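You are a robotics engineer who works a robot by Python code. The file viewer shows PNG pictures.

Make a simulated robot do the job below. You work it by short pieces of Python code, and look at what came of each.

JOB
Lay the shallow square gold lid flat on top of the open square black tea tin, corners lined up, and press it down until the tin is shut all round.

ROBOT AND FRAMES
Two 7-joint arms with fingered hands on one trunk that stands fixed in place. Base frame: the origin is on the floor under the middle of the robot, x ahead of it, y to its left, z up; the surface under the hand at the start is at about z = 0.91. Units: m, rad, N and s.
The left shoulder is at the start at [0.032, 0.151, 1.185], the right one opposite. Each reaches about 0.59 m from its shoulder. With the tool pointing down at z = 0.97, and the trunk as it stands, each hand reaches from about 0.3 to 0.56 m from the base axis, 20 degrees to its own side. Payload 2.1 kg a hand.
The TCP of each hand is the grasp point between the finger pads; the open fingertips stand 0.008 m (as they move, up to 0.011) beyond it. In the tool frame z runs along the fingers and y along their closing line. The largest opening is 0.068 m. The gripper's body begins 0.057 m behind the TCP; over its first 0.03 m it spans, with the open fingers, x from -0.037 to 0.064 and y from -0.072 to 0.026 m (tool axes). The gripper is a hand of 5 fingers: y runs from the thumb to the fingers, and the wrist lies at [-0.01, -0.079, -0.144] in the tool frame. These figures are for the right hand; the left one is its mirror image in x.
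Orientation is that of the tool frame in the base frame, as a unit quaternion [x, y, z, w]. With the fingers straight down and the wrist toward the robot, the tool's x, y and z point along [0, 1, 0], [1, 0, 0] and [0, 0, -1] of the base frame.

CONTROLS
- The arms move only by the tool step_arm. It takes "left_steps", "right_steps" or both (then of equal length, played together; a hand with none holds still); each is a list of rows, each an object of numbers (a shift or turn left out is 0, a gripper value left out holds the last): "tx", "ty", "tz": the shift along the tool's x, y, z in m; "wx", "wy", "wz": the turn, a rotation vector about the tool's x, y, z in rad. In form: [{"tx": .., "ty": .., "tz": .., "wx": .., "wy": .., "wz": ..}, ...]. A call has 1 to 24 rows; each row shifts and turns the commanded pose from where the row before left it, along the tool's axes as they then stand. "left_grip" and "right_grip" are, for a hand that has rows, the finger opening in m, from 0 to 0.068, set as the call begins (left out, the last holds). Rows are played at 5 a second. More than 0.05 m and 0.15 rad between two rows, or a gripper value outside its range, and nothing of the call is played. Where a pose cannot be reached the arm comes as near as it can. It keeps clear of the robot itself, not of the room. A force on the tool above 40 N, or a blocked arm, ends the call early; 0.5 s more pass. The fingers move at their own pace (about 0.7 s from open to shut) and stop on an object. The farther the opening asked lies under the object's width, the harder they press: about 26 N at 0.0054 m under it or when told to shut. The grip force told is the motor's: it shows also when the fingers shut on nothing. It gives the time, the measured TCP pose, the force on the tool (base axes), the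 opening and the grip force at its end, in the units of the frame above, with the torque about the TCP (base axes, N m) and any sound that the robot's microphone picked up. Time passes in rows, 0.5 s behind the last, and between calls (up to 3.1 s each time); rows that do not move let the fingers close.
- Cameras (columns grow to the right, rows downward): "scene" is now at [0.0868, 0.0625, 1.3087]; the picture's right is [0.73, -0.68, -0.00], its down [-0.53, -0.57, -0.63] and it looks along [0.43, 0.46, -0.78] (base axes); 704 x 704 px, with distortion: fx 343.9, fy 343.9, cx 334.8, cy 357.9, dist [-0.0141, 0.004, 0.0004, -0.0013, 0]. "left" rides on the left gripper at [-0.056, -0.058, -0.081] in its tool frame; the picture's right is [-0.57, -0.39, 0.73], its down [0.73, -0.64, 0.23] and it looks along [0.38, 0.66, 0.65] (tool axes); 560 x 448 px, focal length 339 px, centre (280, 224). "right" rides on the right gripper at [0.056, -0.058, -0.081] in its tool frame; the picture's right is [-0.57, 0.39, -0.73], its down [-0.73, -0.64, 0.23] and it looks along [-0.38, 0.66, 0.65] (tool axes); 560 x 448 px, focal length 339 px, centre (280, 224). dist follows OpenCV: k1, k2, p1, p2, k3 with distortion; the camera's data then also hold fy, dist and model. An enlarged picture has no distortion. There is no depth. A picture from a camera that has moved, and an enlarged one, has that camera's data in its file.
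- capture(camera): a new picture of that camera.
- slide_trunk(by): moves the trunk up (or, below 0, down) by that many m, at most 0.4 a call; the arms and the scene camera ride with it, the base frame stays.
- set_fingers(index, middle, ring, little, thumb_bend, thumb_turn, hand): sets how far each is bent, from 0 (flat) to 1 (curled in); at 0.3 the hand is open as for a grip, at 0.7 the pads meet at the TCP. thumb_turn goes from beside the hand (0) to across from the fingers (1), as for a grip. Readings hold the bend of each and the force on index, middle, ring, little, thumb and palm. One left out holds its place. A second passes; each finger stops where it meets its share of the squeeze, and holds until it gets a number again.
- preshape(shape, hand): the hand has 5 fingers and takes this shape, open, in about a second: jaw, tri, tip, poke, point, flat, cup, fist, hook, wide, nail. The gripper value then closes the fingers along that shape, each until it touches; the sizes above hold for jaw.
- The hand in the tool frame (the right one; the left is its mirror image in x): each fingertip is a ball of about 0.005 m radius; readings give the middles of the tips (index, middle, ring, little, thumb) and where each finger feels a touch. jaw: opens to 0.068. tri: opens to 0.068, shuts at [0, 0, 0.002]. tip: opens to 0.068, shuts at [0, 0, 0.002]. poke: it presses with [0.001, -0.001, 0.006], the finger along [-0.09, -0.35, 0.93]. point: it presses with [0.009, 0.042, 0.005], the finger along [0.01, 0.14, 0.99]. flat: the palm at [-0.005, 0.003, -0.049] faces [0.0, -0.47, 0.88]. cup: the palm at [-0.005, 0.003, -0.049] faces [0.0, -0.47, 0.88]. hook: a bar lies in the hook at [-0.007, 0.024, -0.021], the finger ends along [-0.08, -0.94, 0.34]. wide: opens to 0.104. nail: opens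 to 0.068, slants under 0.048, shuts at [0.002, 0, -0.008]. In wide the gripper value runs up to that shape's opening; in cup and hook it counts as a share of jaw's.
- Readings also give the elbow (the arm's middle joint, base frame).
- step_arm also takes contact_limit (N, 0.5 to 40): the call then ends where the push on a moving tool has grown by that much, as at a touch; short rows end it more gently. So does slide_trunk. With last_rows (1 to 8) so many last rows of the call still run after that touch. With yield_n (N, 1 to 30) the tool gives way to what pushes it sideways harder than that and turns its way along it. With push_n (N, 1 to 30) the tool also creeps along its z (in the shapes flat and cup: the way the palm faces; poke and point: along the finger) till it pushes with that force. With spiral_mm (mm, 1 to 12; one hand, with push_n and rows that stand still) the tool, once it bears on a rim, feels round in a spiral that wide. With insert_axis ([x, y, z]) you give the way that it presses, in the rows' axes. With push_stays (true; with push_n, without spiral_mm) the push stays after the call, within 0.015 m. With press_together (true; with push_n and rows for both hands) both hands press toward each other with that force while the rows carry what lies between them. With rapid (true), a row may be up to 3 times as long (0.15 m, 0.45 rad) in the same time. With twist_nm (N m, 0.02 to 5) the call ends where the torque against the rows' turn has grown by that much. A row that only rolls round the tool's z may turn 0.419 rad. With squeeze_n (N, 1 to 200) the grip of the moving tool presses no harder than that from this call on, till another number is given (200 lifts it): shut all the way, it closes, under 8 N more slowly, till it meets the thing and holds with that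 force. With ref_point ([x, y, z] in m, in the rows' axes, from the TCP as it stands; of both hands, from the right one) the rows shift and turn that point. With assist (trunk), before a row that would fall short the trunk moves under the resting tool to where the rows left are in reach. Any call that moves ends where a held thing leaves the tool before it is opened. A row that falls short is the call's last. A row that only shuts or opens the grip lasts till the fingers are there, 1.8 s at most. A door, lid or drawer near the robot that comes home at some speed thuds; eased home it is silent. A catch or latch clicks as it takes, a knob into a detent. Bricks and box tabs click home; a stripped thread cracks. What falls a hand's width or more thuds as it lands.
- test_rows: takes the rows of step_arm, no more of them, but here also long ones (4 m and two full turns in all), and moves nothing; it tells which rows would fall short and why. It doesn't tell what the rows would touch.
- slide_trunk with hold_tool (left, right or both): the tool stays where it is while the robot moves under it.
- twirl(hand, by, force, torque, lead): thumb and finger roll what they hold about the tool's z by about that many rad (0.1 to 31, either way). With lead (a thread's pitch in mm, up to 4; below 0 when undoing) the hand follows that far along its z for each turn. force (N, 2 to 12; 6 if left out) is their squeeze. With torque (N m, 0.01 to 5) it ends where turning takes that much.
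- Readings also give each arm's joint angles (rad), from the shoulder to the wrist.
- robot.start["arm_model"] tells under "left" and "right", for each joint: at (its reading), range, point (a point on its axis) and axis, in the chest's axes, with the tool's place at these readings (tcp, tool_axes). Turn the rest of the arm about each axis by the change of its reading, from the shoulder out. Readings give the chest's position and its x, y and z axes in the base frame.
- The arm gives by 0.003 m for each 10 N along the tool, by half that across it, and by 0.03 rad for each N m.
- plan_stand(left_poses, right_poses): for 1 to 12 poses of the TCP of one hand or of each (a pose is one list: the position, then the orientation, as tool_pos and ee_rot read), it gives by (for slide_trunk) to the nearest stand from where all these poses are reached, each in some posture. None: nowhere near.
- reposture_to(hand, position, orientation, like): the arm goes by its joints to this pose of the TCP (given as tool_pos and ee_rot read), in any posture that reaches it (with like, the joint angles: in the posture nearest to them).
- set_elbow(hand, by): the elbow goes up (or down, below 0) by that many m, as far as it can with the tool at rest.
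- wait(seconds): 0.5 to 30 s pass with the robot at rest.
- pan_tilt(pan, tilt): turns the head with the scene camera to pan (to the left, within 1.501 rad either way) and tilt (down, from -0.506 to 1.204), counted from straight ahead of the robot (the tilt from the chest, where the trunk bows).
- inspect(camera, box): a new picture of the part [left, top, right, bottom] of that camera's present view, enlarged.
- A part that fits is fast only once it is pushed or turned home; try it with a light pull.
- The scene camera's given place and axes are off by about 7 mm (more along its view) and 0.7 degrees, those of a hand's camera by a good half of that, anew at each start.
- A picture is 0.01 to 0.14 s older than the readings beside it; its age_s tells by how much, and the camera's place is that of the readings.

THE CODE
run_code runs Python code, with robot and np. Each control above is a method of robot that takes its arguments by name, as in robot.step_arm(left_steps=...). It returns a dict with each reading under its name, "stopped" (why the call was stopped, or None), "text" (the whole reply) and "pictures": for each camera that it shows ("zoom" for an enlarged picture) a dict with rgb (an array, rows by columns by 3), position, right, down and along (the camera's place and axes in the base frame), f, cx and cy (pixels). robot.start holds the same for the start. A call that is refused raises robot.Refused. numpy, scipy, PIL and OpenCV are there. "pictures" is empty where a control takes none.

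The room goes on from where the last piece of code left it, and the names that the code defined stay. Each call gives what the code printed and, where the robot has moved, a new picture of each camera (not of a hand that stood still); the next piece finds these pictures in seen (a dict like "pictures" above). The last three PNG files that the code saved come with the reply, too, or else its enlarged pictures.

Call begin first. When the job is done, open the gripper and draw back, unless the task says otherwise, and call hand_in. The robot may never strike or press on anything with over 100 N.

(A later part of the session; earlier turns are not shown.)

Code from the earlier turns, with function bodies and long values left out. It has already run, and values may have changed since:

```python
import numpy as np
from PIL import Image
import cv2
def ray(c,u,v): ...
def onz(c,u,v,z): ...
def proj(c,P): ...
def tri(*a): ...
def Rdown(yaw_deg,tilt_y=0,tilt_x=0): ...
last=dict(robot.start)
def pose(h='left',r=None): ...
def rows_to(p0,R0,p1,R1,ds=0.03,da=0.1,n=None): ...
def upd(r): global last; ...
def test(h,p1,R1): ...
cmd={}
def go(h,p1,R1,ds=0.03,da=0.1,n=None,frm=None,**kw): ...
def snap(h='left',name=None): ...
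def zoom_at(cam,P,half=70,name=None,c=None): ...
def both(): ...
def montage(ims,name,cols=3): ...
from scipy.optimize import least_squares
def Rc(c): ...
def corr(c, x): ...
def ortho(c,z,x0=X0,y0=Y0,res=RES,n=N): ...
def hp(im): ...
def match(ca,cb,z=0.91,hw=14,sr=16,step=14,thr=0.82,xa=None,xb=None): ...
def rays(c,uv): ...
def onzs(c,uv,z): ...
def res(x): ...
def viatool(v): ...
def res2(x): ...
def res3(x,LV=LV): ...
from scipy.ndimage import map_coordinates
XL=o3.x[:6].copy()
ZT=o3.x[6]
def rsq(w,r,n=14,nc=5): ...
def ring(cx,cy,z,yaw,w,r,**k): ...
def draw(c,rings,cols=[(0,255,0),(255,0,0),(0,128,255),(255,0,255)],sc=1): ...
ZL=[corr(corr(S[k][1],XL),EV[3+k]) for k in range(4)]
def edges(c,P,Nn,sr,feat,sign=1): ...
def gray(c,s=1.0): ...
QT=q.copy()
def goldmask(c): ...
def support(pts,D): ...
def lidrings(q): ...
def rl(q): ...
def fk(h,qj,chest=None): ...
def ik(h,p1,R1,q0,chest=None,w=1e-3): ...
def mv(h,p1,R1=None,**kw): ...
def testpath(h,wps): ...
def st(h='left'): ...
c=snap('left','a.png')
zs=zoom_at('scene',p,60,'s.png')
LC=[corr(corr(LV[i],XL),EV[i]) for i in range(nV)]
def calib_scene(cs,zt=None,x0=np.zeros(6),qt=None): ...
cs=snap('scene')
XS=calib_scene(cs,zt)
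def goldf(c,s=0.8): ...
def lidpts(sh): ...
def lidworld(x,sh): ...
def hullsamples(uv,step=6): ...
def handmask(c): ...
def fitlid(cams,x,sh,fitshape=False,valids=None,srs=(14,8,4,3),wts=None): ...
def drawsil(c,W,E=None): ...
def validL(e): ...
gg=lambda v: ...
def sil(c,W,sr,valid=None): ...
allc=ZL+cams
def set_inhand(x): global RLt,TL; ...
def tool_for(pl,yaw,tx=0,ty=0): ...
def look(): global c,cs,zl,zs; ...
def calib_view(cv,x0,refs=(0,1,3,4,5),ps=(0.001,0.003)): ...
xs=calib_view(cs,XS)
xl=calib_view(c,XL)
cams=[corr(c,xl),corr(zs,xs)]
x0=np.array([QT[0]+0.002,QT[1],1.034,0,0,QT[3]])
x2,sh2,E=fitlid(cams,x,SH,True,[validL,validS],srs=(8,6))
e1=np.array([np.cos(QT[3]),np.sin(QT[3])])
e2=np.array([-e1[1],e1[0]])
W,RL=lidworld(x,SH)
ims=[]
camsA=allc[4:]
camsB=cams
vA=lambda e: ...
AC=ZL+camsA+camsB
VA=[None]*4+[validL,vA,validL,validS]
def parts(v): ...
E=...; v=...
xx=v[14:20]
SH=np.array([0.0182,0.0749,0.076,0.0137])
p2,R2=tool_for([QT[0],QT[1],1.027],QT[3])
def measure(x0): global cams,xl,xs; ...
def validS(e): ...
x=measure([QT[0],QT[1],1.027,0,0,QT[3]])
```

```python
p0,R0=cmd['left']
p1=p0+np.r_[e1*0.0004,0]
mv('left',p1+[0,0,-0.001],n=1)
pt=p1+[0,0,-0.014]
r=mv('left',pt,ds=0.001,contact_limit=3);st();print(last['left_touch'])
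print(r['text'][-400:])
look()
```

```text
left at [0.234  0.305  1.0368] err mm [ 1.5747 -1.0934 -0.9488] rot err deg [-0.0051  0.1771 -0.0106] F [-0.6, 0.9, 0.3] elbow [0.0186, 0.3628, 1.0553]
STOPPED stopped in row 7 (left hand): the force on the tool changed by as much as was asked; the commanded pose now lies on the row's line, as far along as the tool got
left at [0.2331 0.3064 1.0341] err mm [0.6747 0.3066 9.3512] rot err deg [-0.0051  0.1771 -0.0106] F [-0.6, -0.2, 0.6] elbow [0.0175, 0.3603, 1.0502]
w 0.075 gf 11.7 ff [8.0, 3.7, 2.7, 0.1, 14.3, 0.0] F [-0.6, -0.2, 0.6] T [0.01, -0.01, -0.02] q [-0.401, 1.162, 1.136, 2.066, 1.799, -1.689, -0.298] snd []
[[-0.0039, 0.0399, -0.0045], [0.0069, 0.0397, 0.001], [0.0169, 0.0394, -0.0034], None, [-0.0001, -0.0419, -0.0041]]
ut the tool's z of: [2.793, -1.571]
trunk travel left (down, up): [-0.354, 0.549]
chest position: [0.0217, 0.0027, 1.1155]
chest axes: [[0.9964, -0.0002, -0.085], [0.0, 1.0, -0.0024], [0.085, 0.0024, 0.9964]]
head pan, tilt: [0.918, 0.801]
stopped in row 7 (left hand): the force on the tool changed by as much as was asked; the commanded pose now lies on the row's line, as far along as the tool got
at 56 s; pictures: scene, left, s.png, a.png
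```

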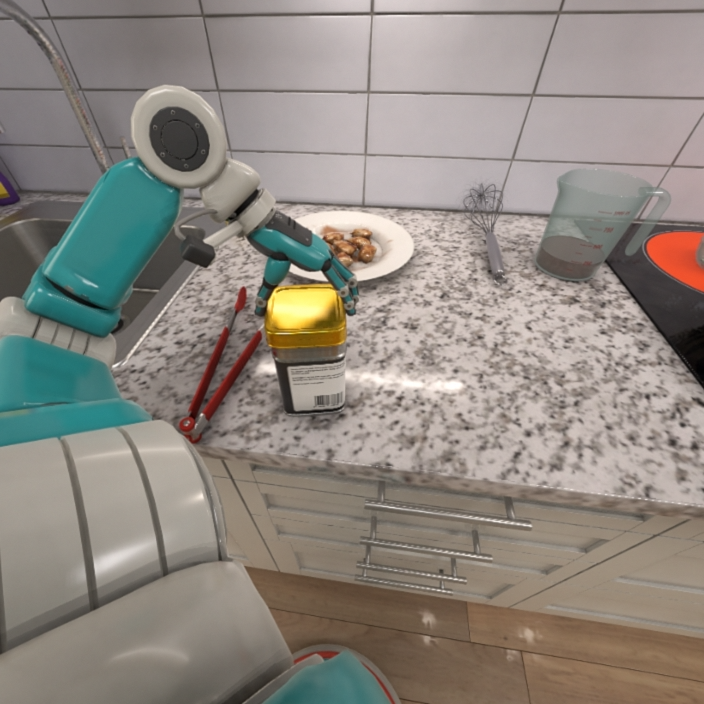

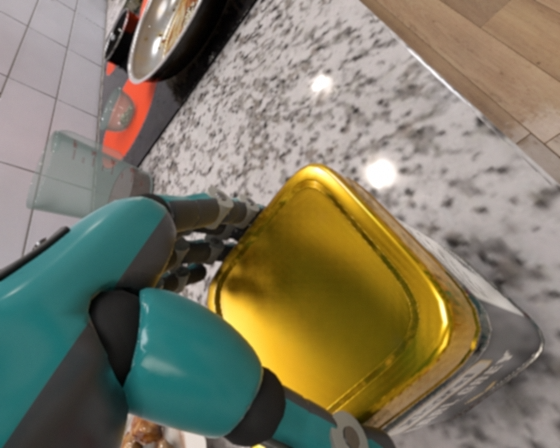

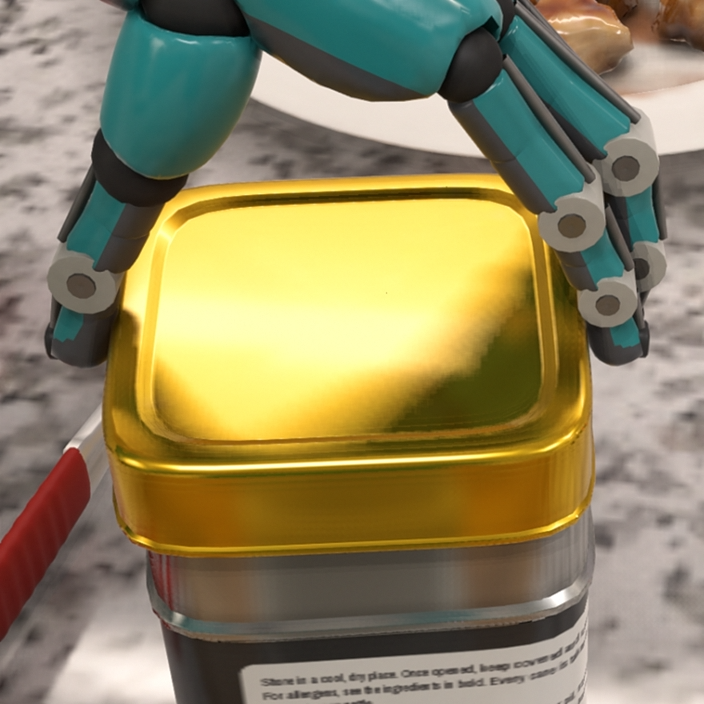

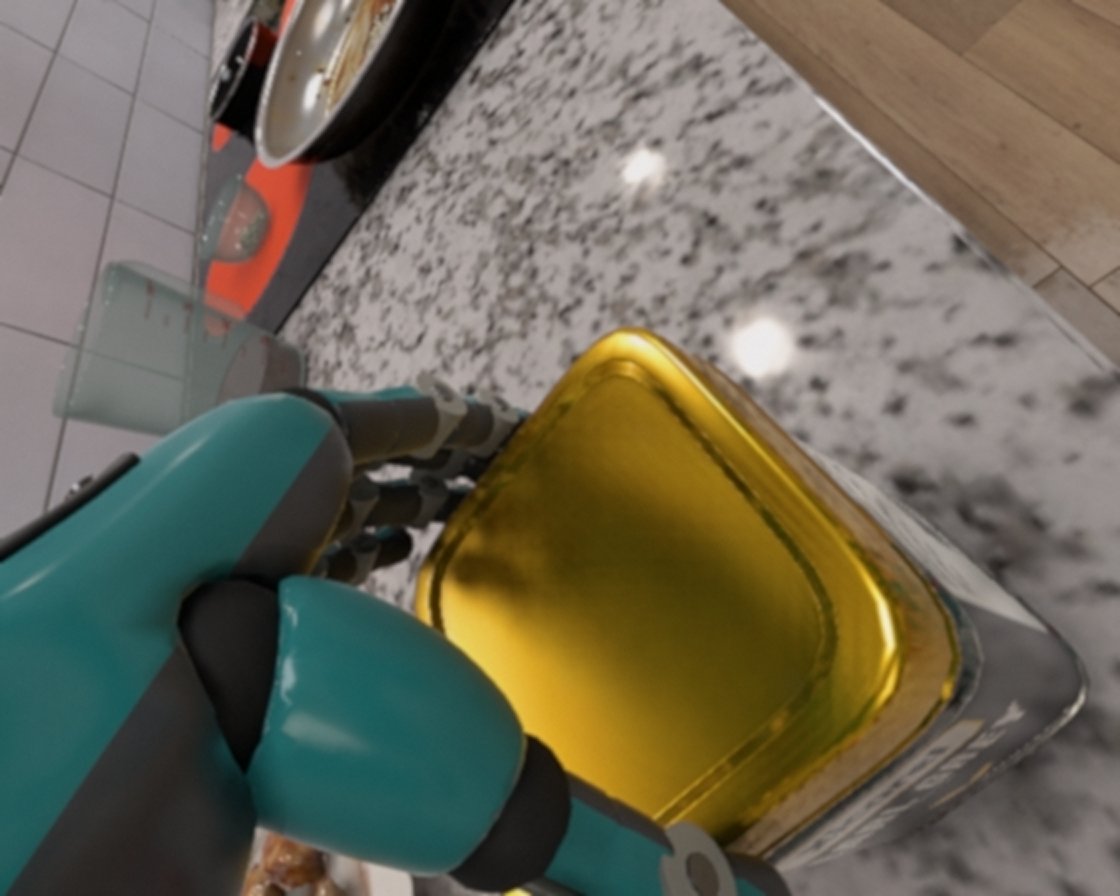

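```python
def sil(c,W,sr,valid=None):
    uv,nn=hullsamples(proj(c,W));im=c['rgb'].astype(np.float32)
    F=cv2.GaussianBlur(im[...,1]*0.7+im[...,0]*0.3-im[...,2],(0,0),0.7)
    t=np.arange(-sr,sr+.01,0.25)
    pts=uv[:,None]+nn[:,None]*t[None,:,None]
    pr=map_coordinates(F,[pts[...,1],pts[...,0]],order=1,mode='nearest');g=-np.gradient(pr,axis=1)*4
    Hh,Ww=F.shape;e=[];n=[]
    for i in range(len(uv)):
        gi=g[i];pk=[k for k in range(1,len(t)-1) if gi[k]>=gi[k-1] and gi[k]>gi[k+1] and gi[k]>max(4,0.55*gi.max()) and pr[i,min(k+14,len(t)-1)]<max(25,0.5*pr[i,k])]
        if not pk: continue
        q=pts[i,pk[-1]]
        if 3<q[0]<Ww-4 and 3<q[1]<Hh-4: e.append(q);n.append(nn[i])
    e=np.array(e).reshape(-1,2);n=np.array(n).reshape(-1,2)
    ok=valid(e) if valid else np.ones(len(e),bool)
    return e[ok],n[ok]
def validS(e): return ~((e[:,0]<185)&(e[:,1]<372)&(e[:,1]>150))&~((e[:,0]>490)&(e[:,1]<368))
x=measure([QT[0],QT[1],1.023,0,0,QT[3]])
zz=zoom_at('scene',[QT[0]-0.02,QT[1]-0.03,1.018],40,c=cs);zz=corr(zz,xs)
im=draw(zz,[ring(QT[0],QT[1],x[2]+0.0006,QT[3],SH[2],SH[3])[0],ring(QT[0],QT[1],QT[2]-0.0165,QT[3],0.0745,0.0145)[0]])
Image.fromarray(cv2.resize(im,None,fx=1.6,fy=1.6,interpolation=cv2.INTER_CUBIC)).save('s.png')
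```

```text
n 1755 delta [0.0366 0.151  0.2294] [ 0.0134  0.0133 -0.0161] 0.03790465987628977
n 750 delta [-0.0858 -0.1316 -0.5513] [ 0.1229 -0.0751 -0.0684] 0.046794459598530125
z 1.0227 e1,e2 mm -0.89 0.72 tilt [0.4452 0.1867] dyaw -0.72 0.94
z 1.0227 e1,e2 mm -0.86 0.78 tilt [ 0.5772 -0.2183] dyaw -0.12 0.51
z 1.0228 e1,e2 mm -0.89 1.03 tilt [ 1.0358 -0.3851] dyaw 0.46 0.66
z 1.0228 e1,e2 mm -0.97 1.23 tilt [ 1.2595 -0.3552] dyaw 0.93 0.85
at 56 s; pictures: m.png, s.png
```

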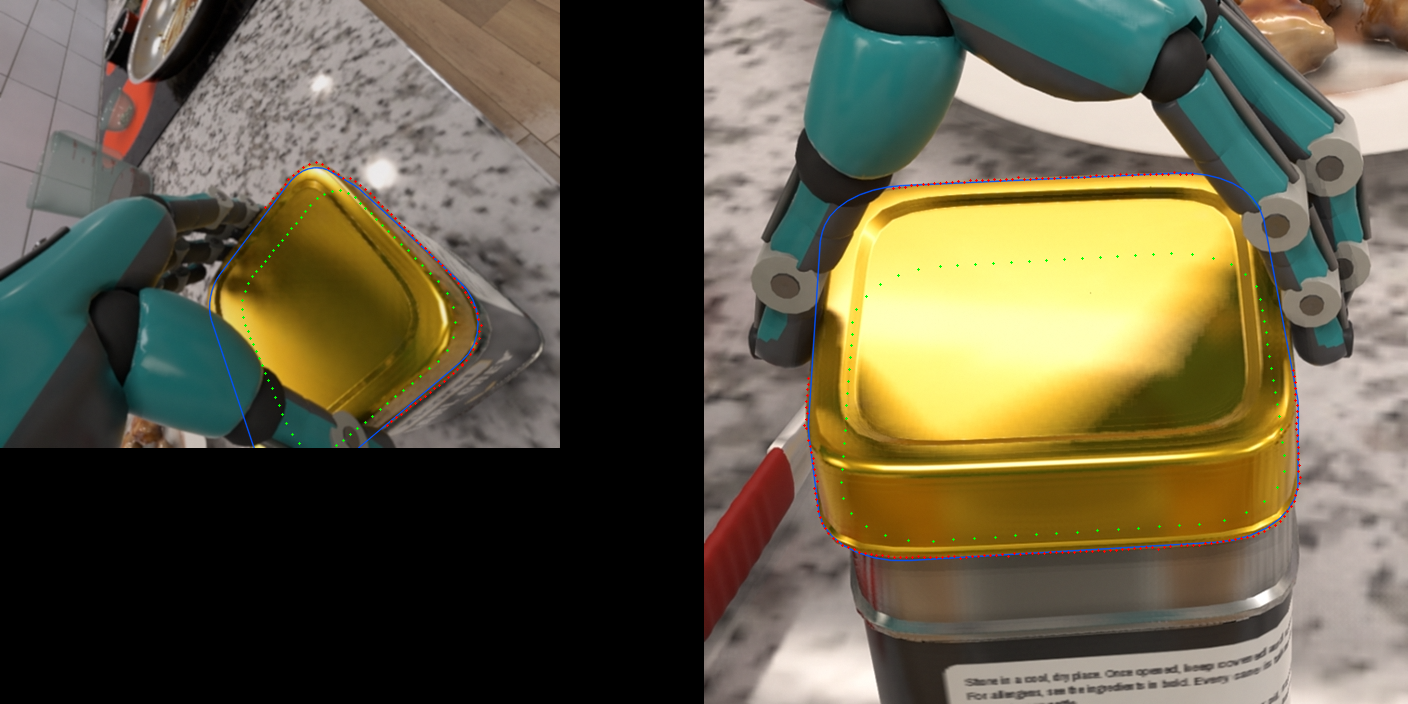

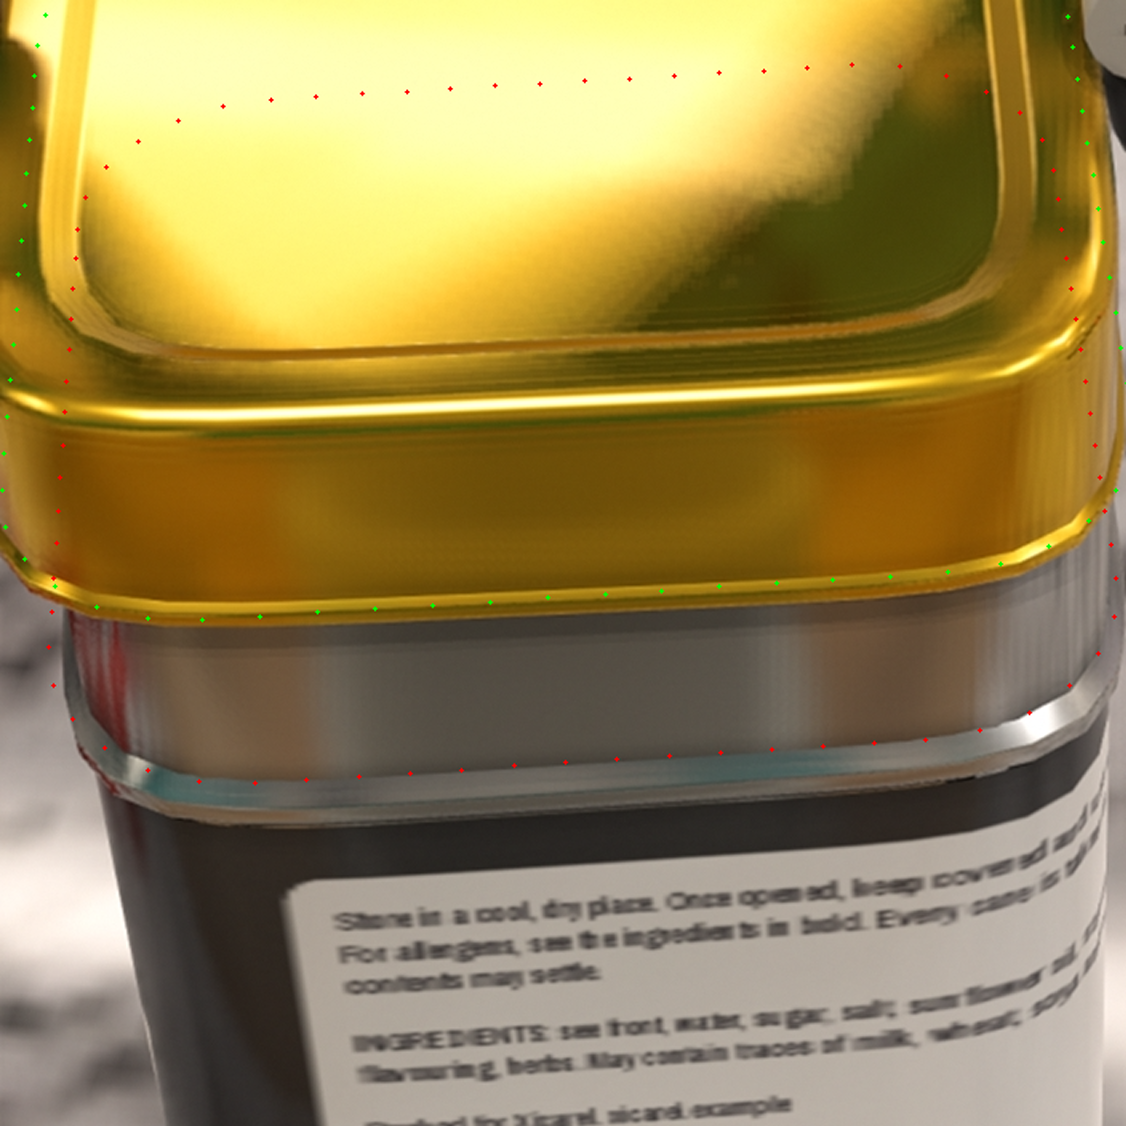

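```python
cmd['left']=(cmd['left'][0],R0)
def rel(d,**kw):
    p,R=cmd['left']
    r=mv('left',p+np.array(d),R,**kw); cmd['left']=(cmd['left'][0],R); return r
rel([0,0,0.001],n=1)
rel(np.r_[e1*0.0007-e2*0.0012,0],n=2)
r=rel([0,0,-0.012],ds=0.001,contact_limit=4);st();print(last['left_touch'])
look()
```

```text
left at [0.2325 0.3053 1.0351] err mm [-0.6 -1.1  0. ] rot err deg [-0.0051  0.1771 -0.0106] F [-0.1, 0.6, 0.4] elbow [0.0175, 0.3603, 1.0502]
left at [0.2354 0.3055 1.0339] err mm [ 0.9115 -0.8539 -1.2   ] rot err deg [-0.0051  0.1771 -0.0106] F [-0.2, 0.2, 0.2] elbow [0.0199, 0.3621, 1.0503]
left at [0.2346 0.3057 1.0223] err mm [ 0.1115 -0.6539 -0.8   ] rot err deg [-0.0051  0.1771 -0.0106] F [0.4, 0.4, 0.6] elbow [0.0138, 0.3571, 1.0434]
w 0.0741 gf 12.2 ff [8.5, 4.3, 2.0, 0.1, 14.4, 0.1] F [0.4, 0.4, 0.6] T [-0.01, -0.02, 0.02] q [-0.412, 1.131, 1.114, 2.084, 1.773, -1.67, -0.318] snd []
[[-0.004, 0.0395, -0.0023], [0.0067, 0.0404, 0.0008], [0.0162, 0.0397, -0.0019], None, [-0.0008, -0.0405, -0.0028]]
at 60 s; pictures: scene, left, s.png, a.png
```

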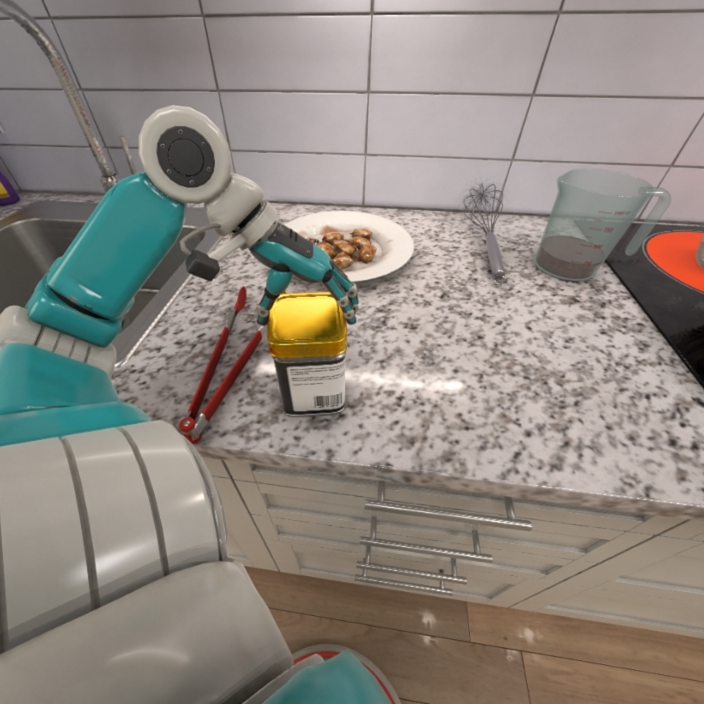

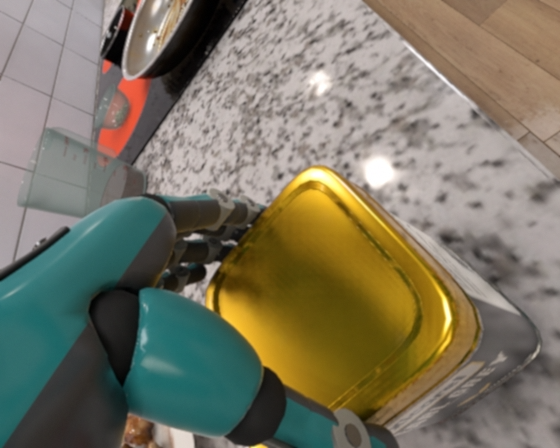

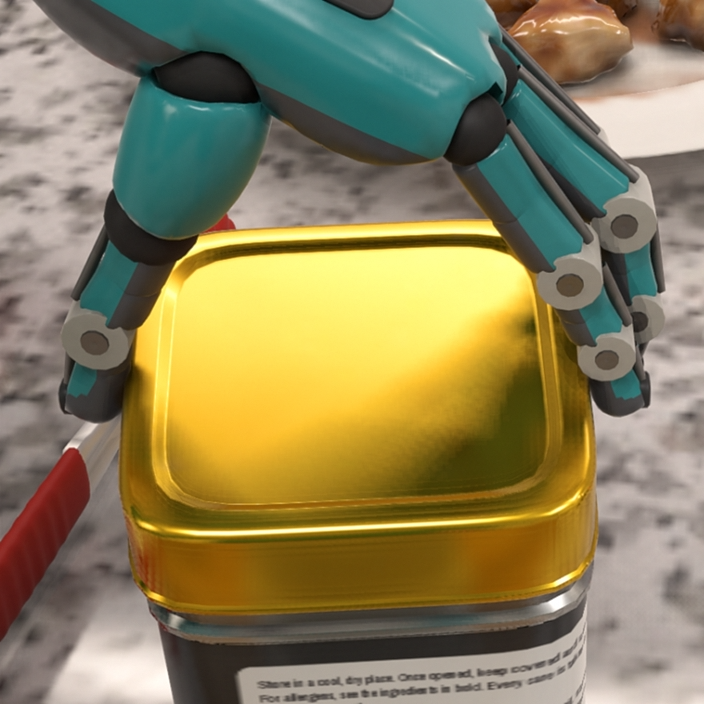

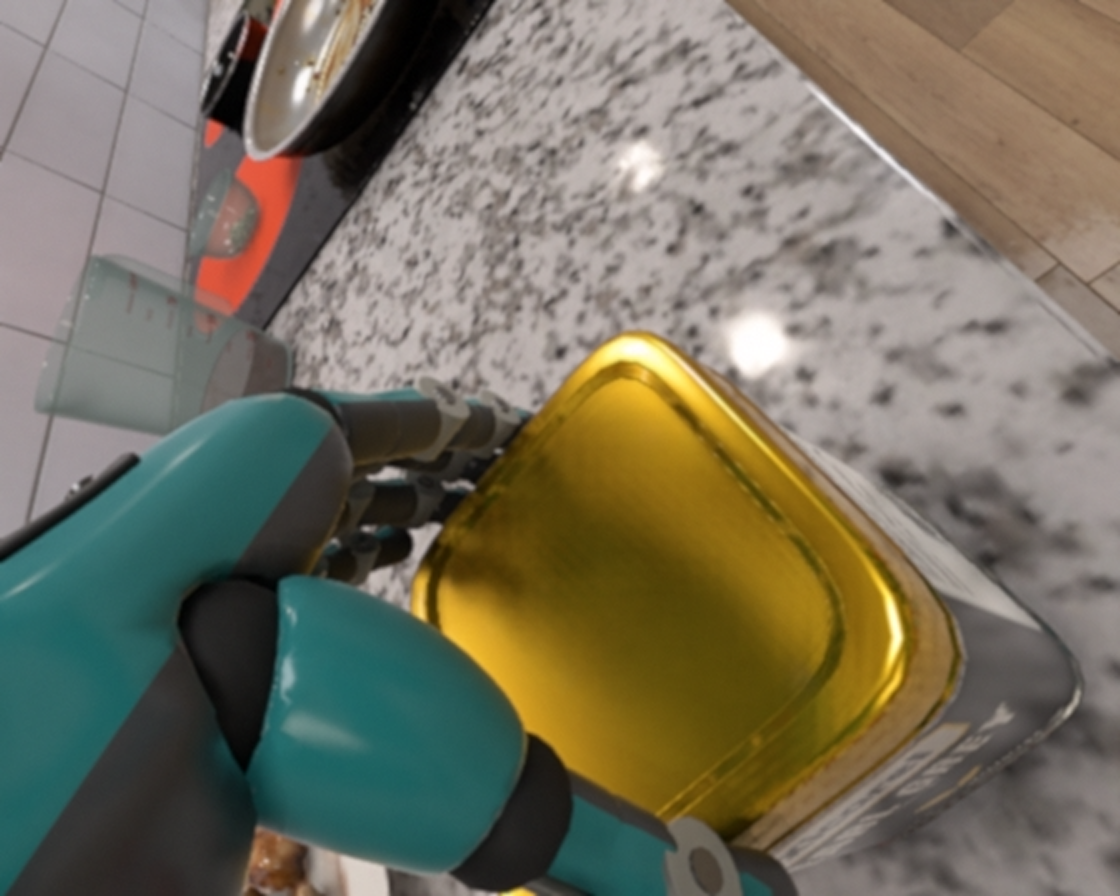

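```python
r=rel([0,0,-0.008],ds=0.0007,contact_limit=7);st();print(last['left_touch'])
print([l for l in r['text'].split('\n') if not l.startswith(('left_','right_'))])
look()
def validS(e): return ~((e[:,0]<215)&(e[:,1]<450)&(e[:,1]>200))&~((e[:,0]>480)&(e[:,1]<445))
x=measure([QT[0],QT[1],1.008,0,0,QT[3]])
```

```text
STOPPED stopped in row 12 (left hand): the force on the tool changed by as much as was asked; the commanded pose now lies on the row's line, as far along as the tool got
left at [0.2319 0.3057 1.0193] err mm [-2.5885 -0.6539  4.2   ] rot err deg [-0.1063  0.1236 -0.0078] F [0.1, -0.4, 2.2] elbow [0.0146, 0.3566, 1.0414]
w 0.074 gf 12.0 ff [8.4, 4.1, 1.9, 0.0, 14.1, 0.0] F [0.1, -0.4, 2.2] T [-0.02, -0.01, -0.02] q [-0.414, 1.121, 1.101, 2.087, 1.763, -1.66, -0.326] snd []
[[-0.0037, 0.0399, -0.004], [0.0068, 0.0398, 0.0021], [0.017, 0.0407, -0.002], None, [-0.0003, -0.0422, -0.0029]]
['clock: 62.5', "left joints allow a turn about the tool's z of: [2.793, -1.571]", 'trunk travel left (down, up): [-0.354, 0.549]', 'chest position: [0.0217, 0.0026, 1.1155]', 'chest axes: [[0.9964, -0.0002, -0.085], [0.0, 1.0, -0.0023], [0.085, 0.0023, 0.9964]]', 'head pan, tilt: [0.918, 0.801]', "stopped in row 12 (left hand): the force on the tool changed by as much as was asked; the commanded pose now lies on the row's line, as far along as the tool got"]
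n 1752 delta [0.0257 0.1302 0.1819] [ 0.0071  0.007  -0.0127] 0.03735087511313395
n 786 delta [-2.0219 -0.0254 -0.5287] [-0.0009  0.0569 -0.019 ] 0.04252754855008334
z 1.0078 e1,e2 mm -0.95 0.26 tilt [1.458  0.2472] dyaw 0.4 1.02
z 1.008 e1,e2 mm -1.06 0.39 tilt [ 2.0716 -0.2661] dyaw 0.76 0.75
z 1.0082 e1,e2 mm -1.16 0.51 tilt [ 2.1011 -0.2416] dyaw 1.19 0.77
z 1.0082 e1,e2 mm -1.2 0.68 tilt [ 2.3862 -0.4195] dyaw 1.61 0.88
at 62 s; pictures: scene, left, s.png, a.png, m.png
```

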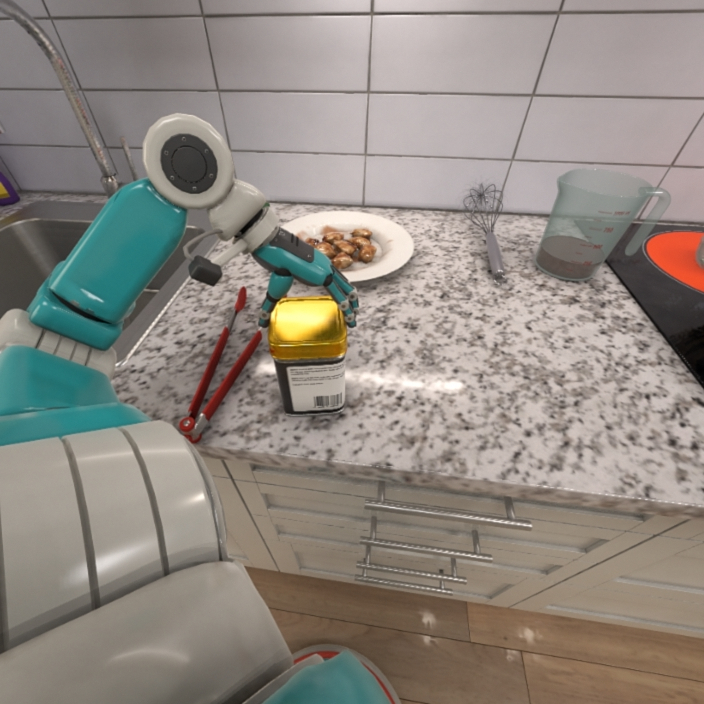

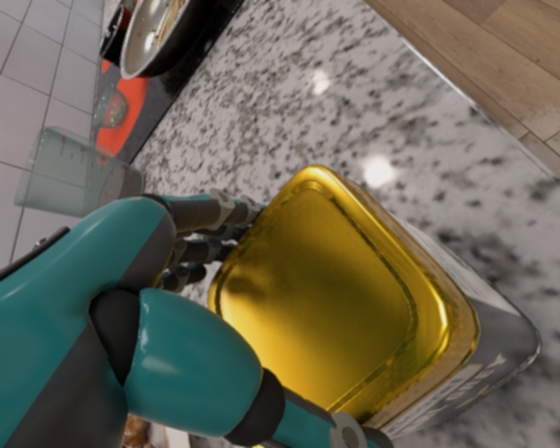

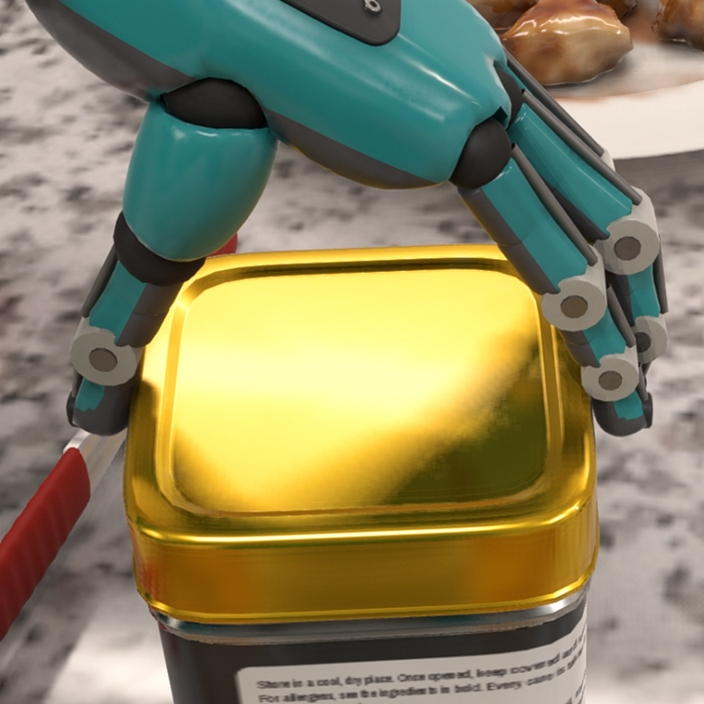

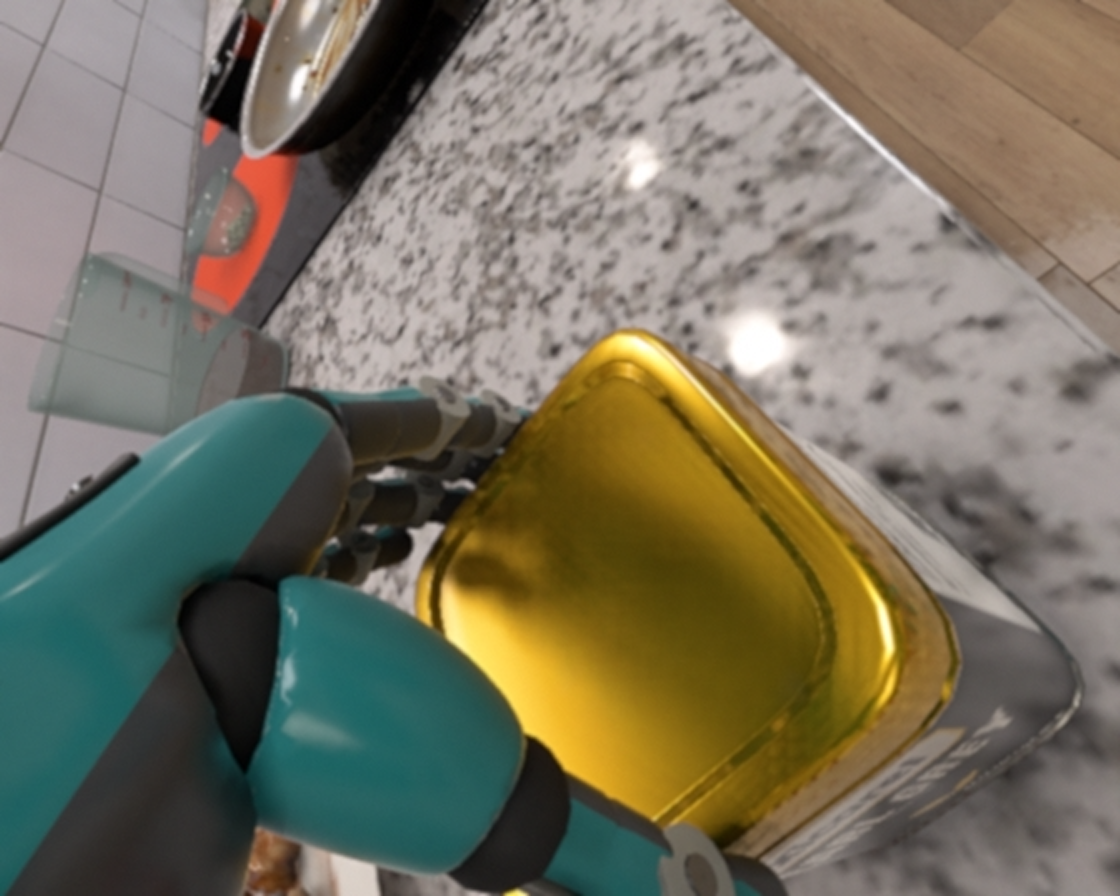

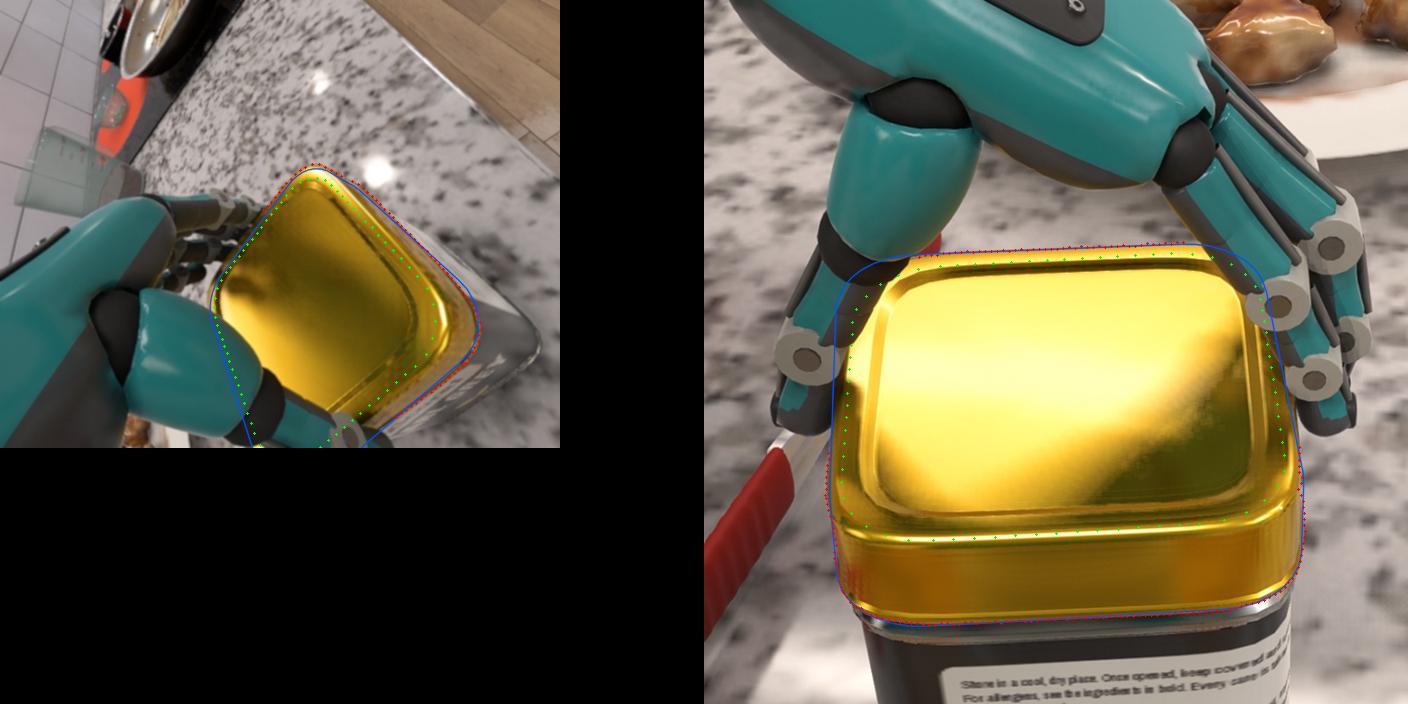

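```python
r=upd(robot.step_arm(left_steps=[{}]*4,left_grip=0.097));st()
rel([0,0,0.045],ds=0.008);st()
cs=snap('scene')
def lidzoom(name):
    z=robot.inspect(camera='scene',box=[259,285,359,385])['pictures']['zoom']
    Image.fromarray(z['rgb']).save(name);return z
zA=lidzoom('s.png')
r=upd(robot.preshape(shape='fist',hand='left'));st();print(np.array(r['left_fingertips']),r['left_bend'])
z=zoom_at('scene',pose()[0]+[0,0,0.01],80,'a.png')
```

```text
w 0.0979 gf 0.1 ff [0.1, 0.0, 0.0, 0.0, 0.1, 0.0] F [0.2, 0.8, -0.7] T [-0.03, -0.01, 0.04] q [-0.415, 1.115, 1.103, 2.089, 1.761, -1.662, -0.328] snd ['heard: snap']
left at [0.2327 0.3041 1.0621] err mm [ 0.8 -1.6 -2.2] rot err deg [-0.0051  0.1771 -0.0106] F [0.7, 0.5, -0.1] elbow [0.0307, 0.367, 1.0668]
w 0.0979 gf 0.1 ff [0.1, 0.1, 0.0, 0.0, 0.1, 0.0] F [0.7, 0.5, -0.1] T [0.0, 0.01, 0.01] q [-0.347, 1.251, 1.171, 2.019, 1.862, -1.744, -0.243] snd []
w 0.0 gf 0.0 ff [0.1, 0.0, 0.0, 0.0, 0.1, 0.0] F [0.4, -0.3, -0.9] T [0.01, 0.01, 0.04] q [-0.347, 1.25, 1.171, 2.019, 1.862, -1.744, -0.243] snd []
[[-0.0031 -0.0043 -0.0345]
 [ 0.0055 -0.0045 -0.0359]
 [ 0.0155 -0.0068 -0.0361]
 [ 0.0236 -0.007  -0.0391]
 [-0.0136  0.0132 -0.0126]] [0.97, 0.98, 0.95, 0.94, 0.87, 0.65]
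at 67 s; pictures: scene, left, s.png, a.png
```

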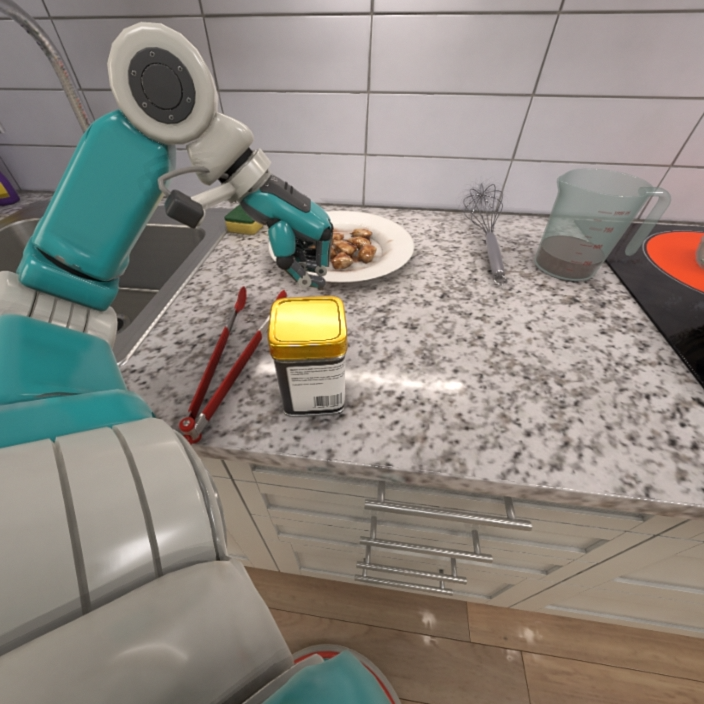

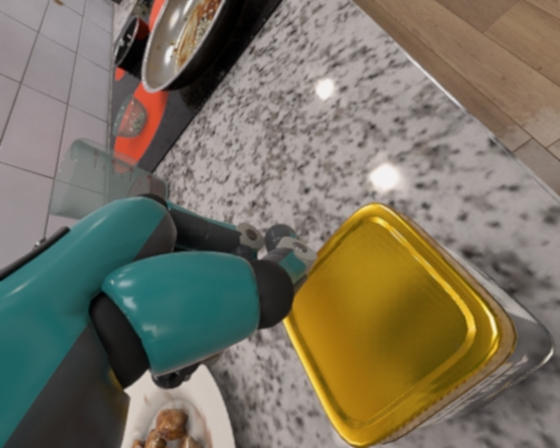

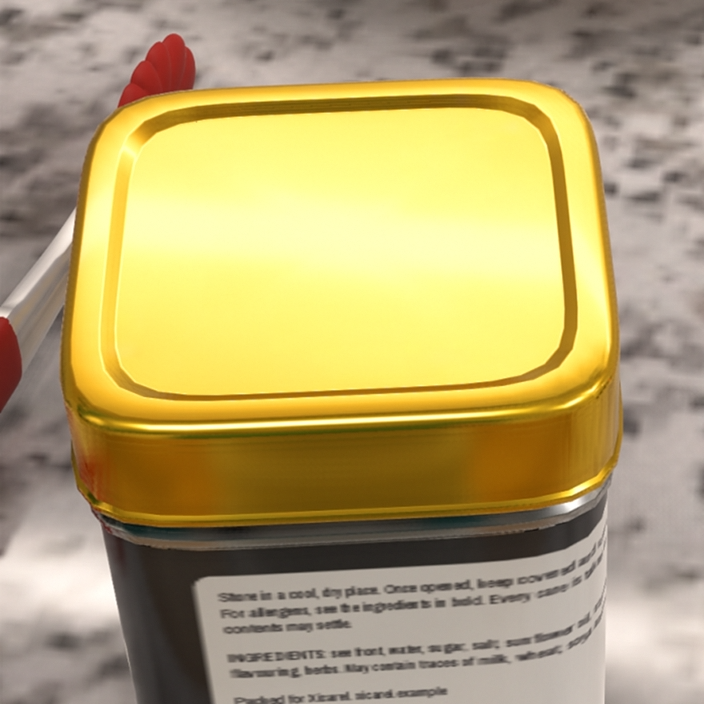

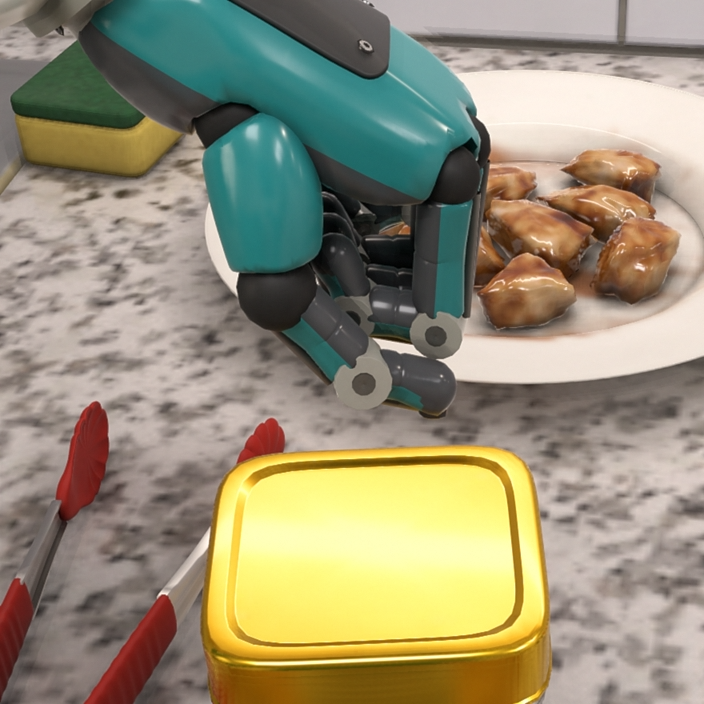

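```python
r=upd(robot.preshape(shape='jaw',hand='left'))
r=upd(robot.step_arm(left_steps=[{}]*5,left_grip=0.012));st();print(np.array(r['left_fingertips']))
RP=Rdown(np.degrees(QT[3])-90)
PC=np.array([QT[0],QT[1],1.045])-RP[:,0]*0.002
mv('left',PC,RP,ds=0.006);st()
r=rel([0,0,-0.02],ds=0.001,contact_limit=4);st();print(last.get('left_touch'))
z0=pose()[0]
r=upd(robot.step_arm(left_steps=[{}]*14,push_n=25));st();print(r['stopped'],last.get('left_touch'),r.get('left_mean force'),pose()[0]-z0)
print([l for l in r['text'].split('\n') if not l.startswith(('left_','right_'))])
zB=lidzoom('s.png')
```

```text
w 0.0115 gf 0.1 ff [0.1, 0.0, 0.1, 0.0, 0.0, 0.0] F [-0.6, 0.0, 0.3] T [0.03, 0.02, -0.04] q [-0.347, 1.25, 1.171, 2.019, 1.862, -1.744, -0.243] snd []
[[-0.0041  0.0096  0.0033]
 [ 0.0065  0.0107  0.0028]
 [ 0.0178  0.0111 -0.0001]
 [ 0.0289  0.012  -0.0082]
 [-0.0002 -0.0119  0.0018]]
left at [0.2357 0.3036 1.0447] err mm [ 2.4092 -0.1632 -0.3   ] rot err deg [0.     0.     0.0573] F [-0.4, -0.6, -0.5] elbow [0.0193, 0.3597, 1.0524]
w 0.0115 gf 0.0 ff [0.0, 0.0, 0.0, 0.1, 0.1, 0.0] F [-0.4, -0.6, -0.5] T [0.02, 0.01, -0.03] q [-0.365, 1.171, 1.155, 2.115, 1.765, -1.696, -0.239] snd []
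STOPPED stopped in row 13 (left hand): the force on the tool changed by as much as was asked; the commanded pose now lies on the row's line, as far along as the tool got
left at [0.2342 0.3036 1.0348] err mm [ 0.9092 -0.1632  9.8   ] rot err deg [0.     0.     0.0573] F [-0.5, 0.4, -0.5] elbow [0.0177, 0.358, 1.0457]
w 0.0125 gf 0.0 ff [0.0, 0.0, 0.1, 0.0, 0.1, 0.1] F [-0.5, 0.4, -0.5] T [-0.01, 0.04, 0.01] q [-0.377, 1.133, 1.14, 2.136, 1.74, -1.684, -0.255] snd []
[[-0.0037, 0.0399, -0.004], [0.0068, 0.0398, 0.0021], [0.017, 0.0407, -0.002], None, [-0.0003, -0.0422, -0.0029]]
w 0.0162 gf 0.0 ff [9.2, 6.3, 0.0, 0.1, 11.4, 0.1] F [0.1, 1.3, 27.0] T [-0.04, 0.03, 0.03] q [-0.375, 1.134, 1.127, 2.126, 1.733, -1.672, -0.265] snd []
None [[-0.0062, 0.014, 0.0087], [0.0064, 0.0122, 0.0086], None, None, [-0.0024, -0.0162, 0.0077]] [0.77, 0.57, 23.62] [ 0.0001 -0.0015 -0.0009]
['clock: 78.2', "left joints allow a turn about the tool's z of: [2.967, -1.047]", 'trunk travel left (down, up): [-0.354, 0.549]', 'chest position: [0.0189, -0.001, 1.1162]', 'chest axes: [[0.9966, 0.0, -0.0828], [0.0, 1.0, 0.0001], [0.0828, -0.0001, 0.9966]]', 'head pan, tilt: [0.918, 0.801]']
at 78 s; pictures: scene, left, s.png
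```

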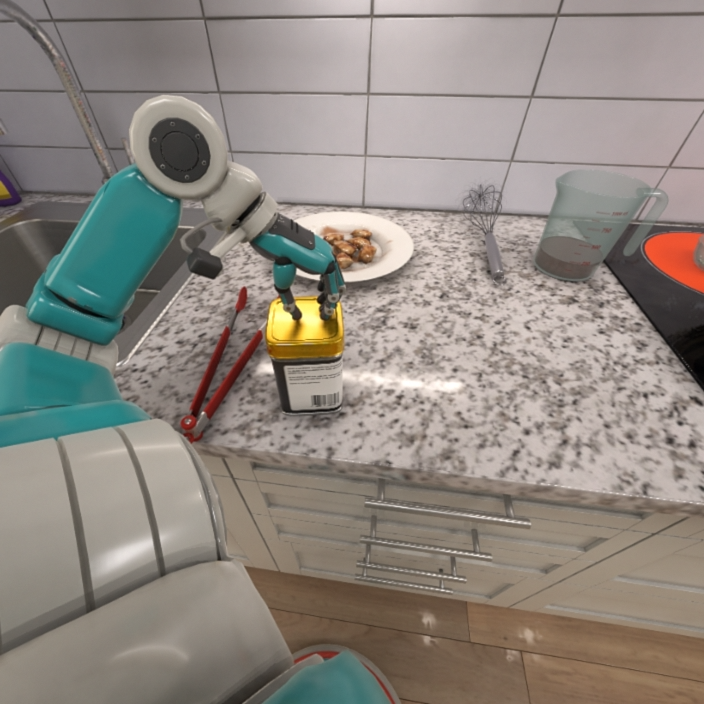

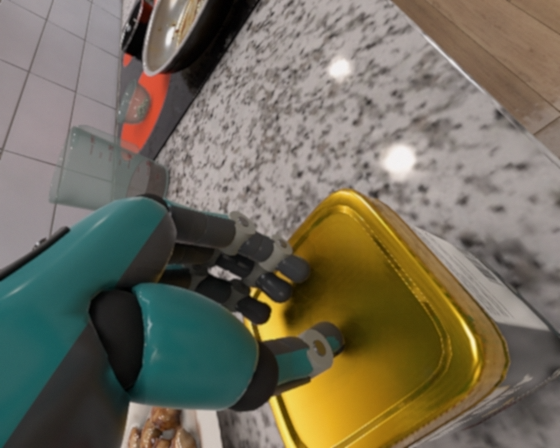

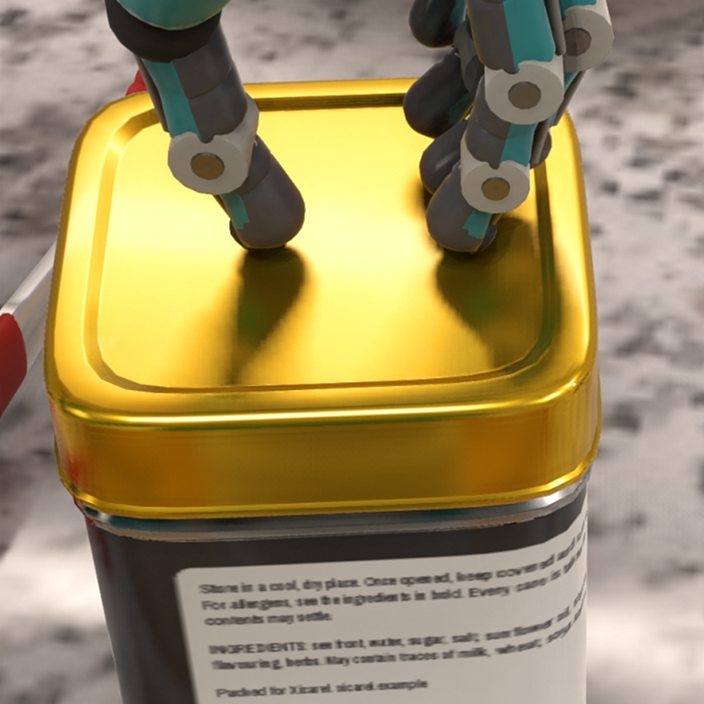

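```python
cmd['left']=(pose()[0],RP)
rel([0,0,0.006],n=4);st()
rel([0,0,0.05],ds=0.012);st()
zC=lidzoom('s0.png')
cs=snap('scene')
zD=robot.inspect(camera='scene',box=[264,325,354,385])['pictures']['zoom']
Image.fromarray(zD['rgb']).save('s.png')
pv=np.array([0.255,0.42,1.06]);Rv=Rdown(-65)
print(testpath('left',[(pv+[0,0,0.03],Rv),(pv,Rv)]))
```

```text
left at [0.2355 0.302  1.0341] err mm [ 1.2 -0.1 -5.8] rot err deg [-0.6015 -0.3323  0.1575] F [1.5, -2.8, 9.9] elbow [0.0175, 0.3597, 1.0453]
w 0.0114 gf 0.1 ff [5.3, 4.7, 0.0, 0.0, 0.0, 0.1] F [1.5, -2.8, 9.9] T [-0.04, -0.14, -0.02] q [-0.368, 1.131, 1.131, 2.122, 1.74, -1.679, -0.265] snd []
left at [0.2356 0.3031 1.0791] err mm [  1.3   1.  -10.8] rot err deg [-0.4118  0.0344  0.0573] F [-0.1, 0.4, 0.1] elbow [0.0335, 0.3672, 1.0757]
w 0.0126 gf 0.0 ff [0.0, 0.0, 0.0, 0.0, 0.0, 0.1] F [-0.1, 0.4, 0.1] T [-0.01, -0.01, 0.02] q [-0.298, 1.29, 1.189, 2.037, 1.847, -1.758, -0.176] snd []
every row is in reach
left fingertips at the last pose, as now bent (base frame): [[0.256, 0.411, 1.047], [0.267, 0.415, 1.048], [0.276, 0.419, 1.05], [0.287, 0.423, 1.058], [0.251, 0.431, 1.048]]
at 82 s; pictures: scene, left, s0.png, s.png
```

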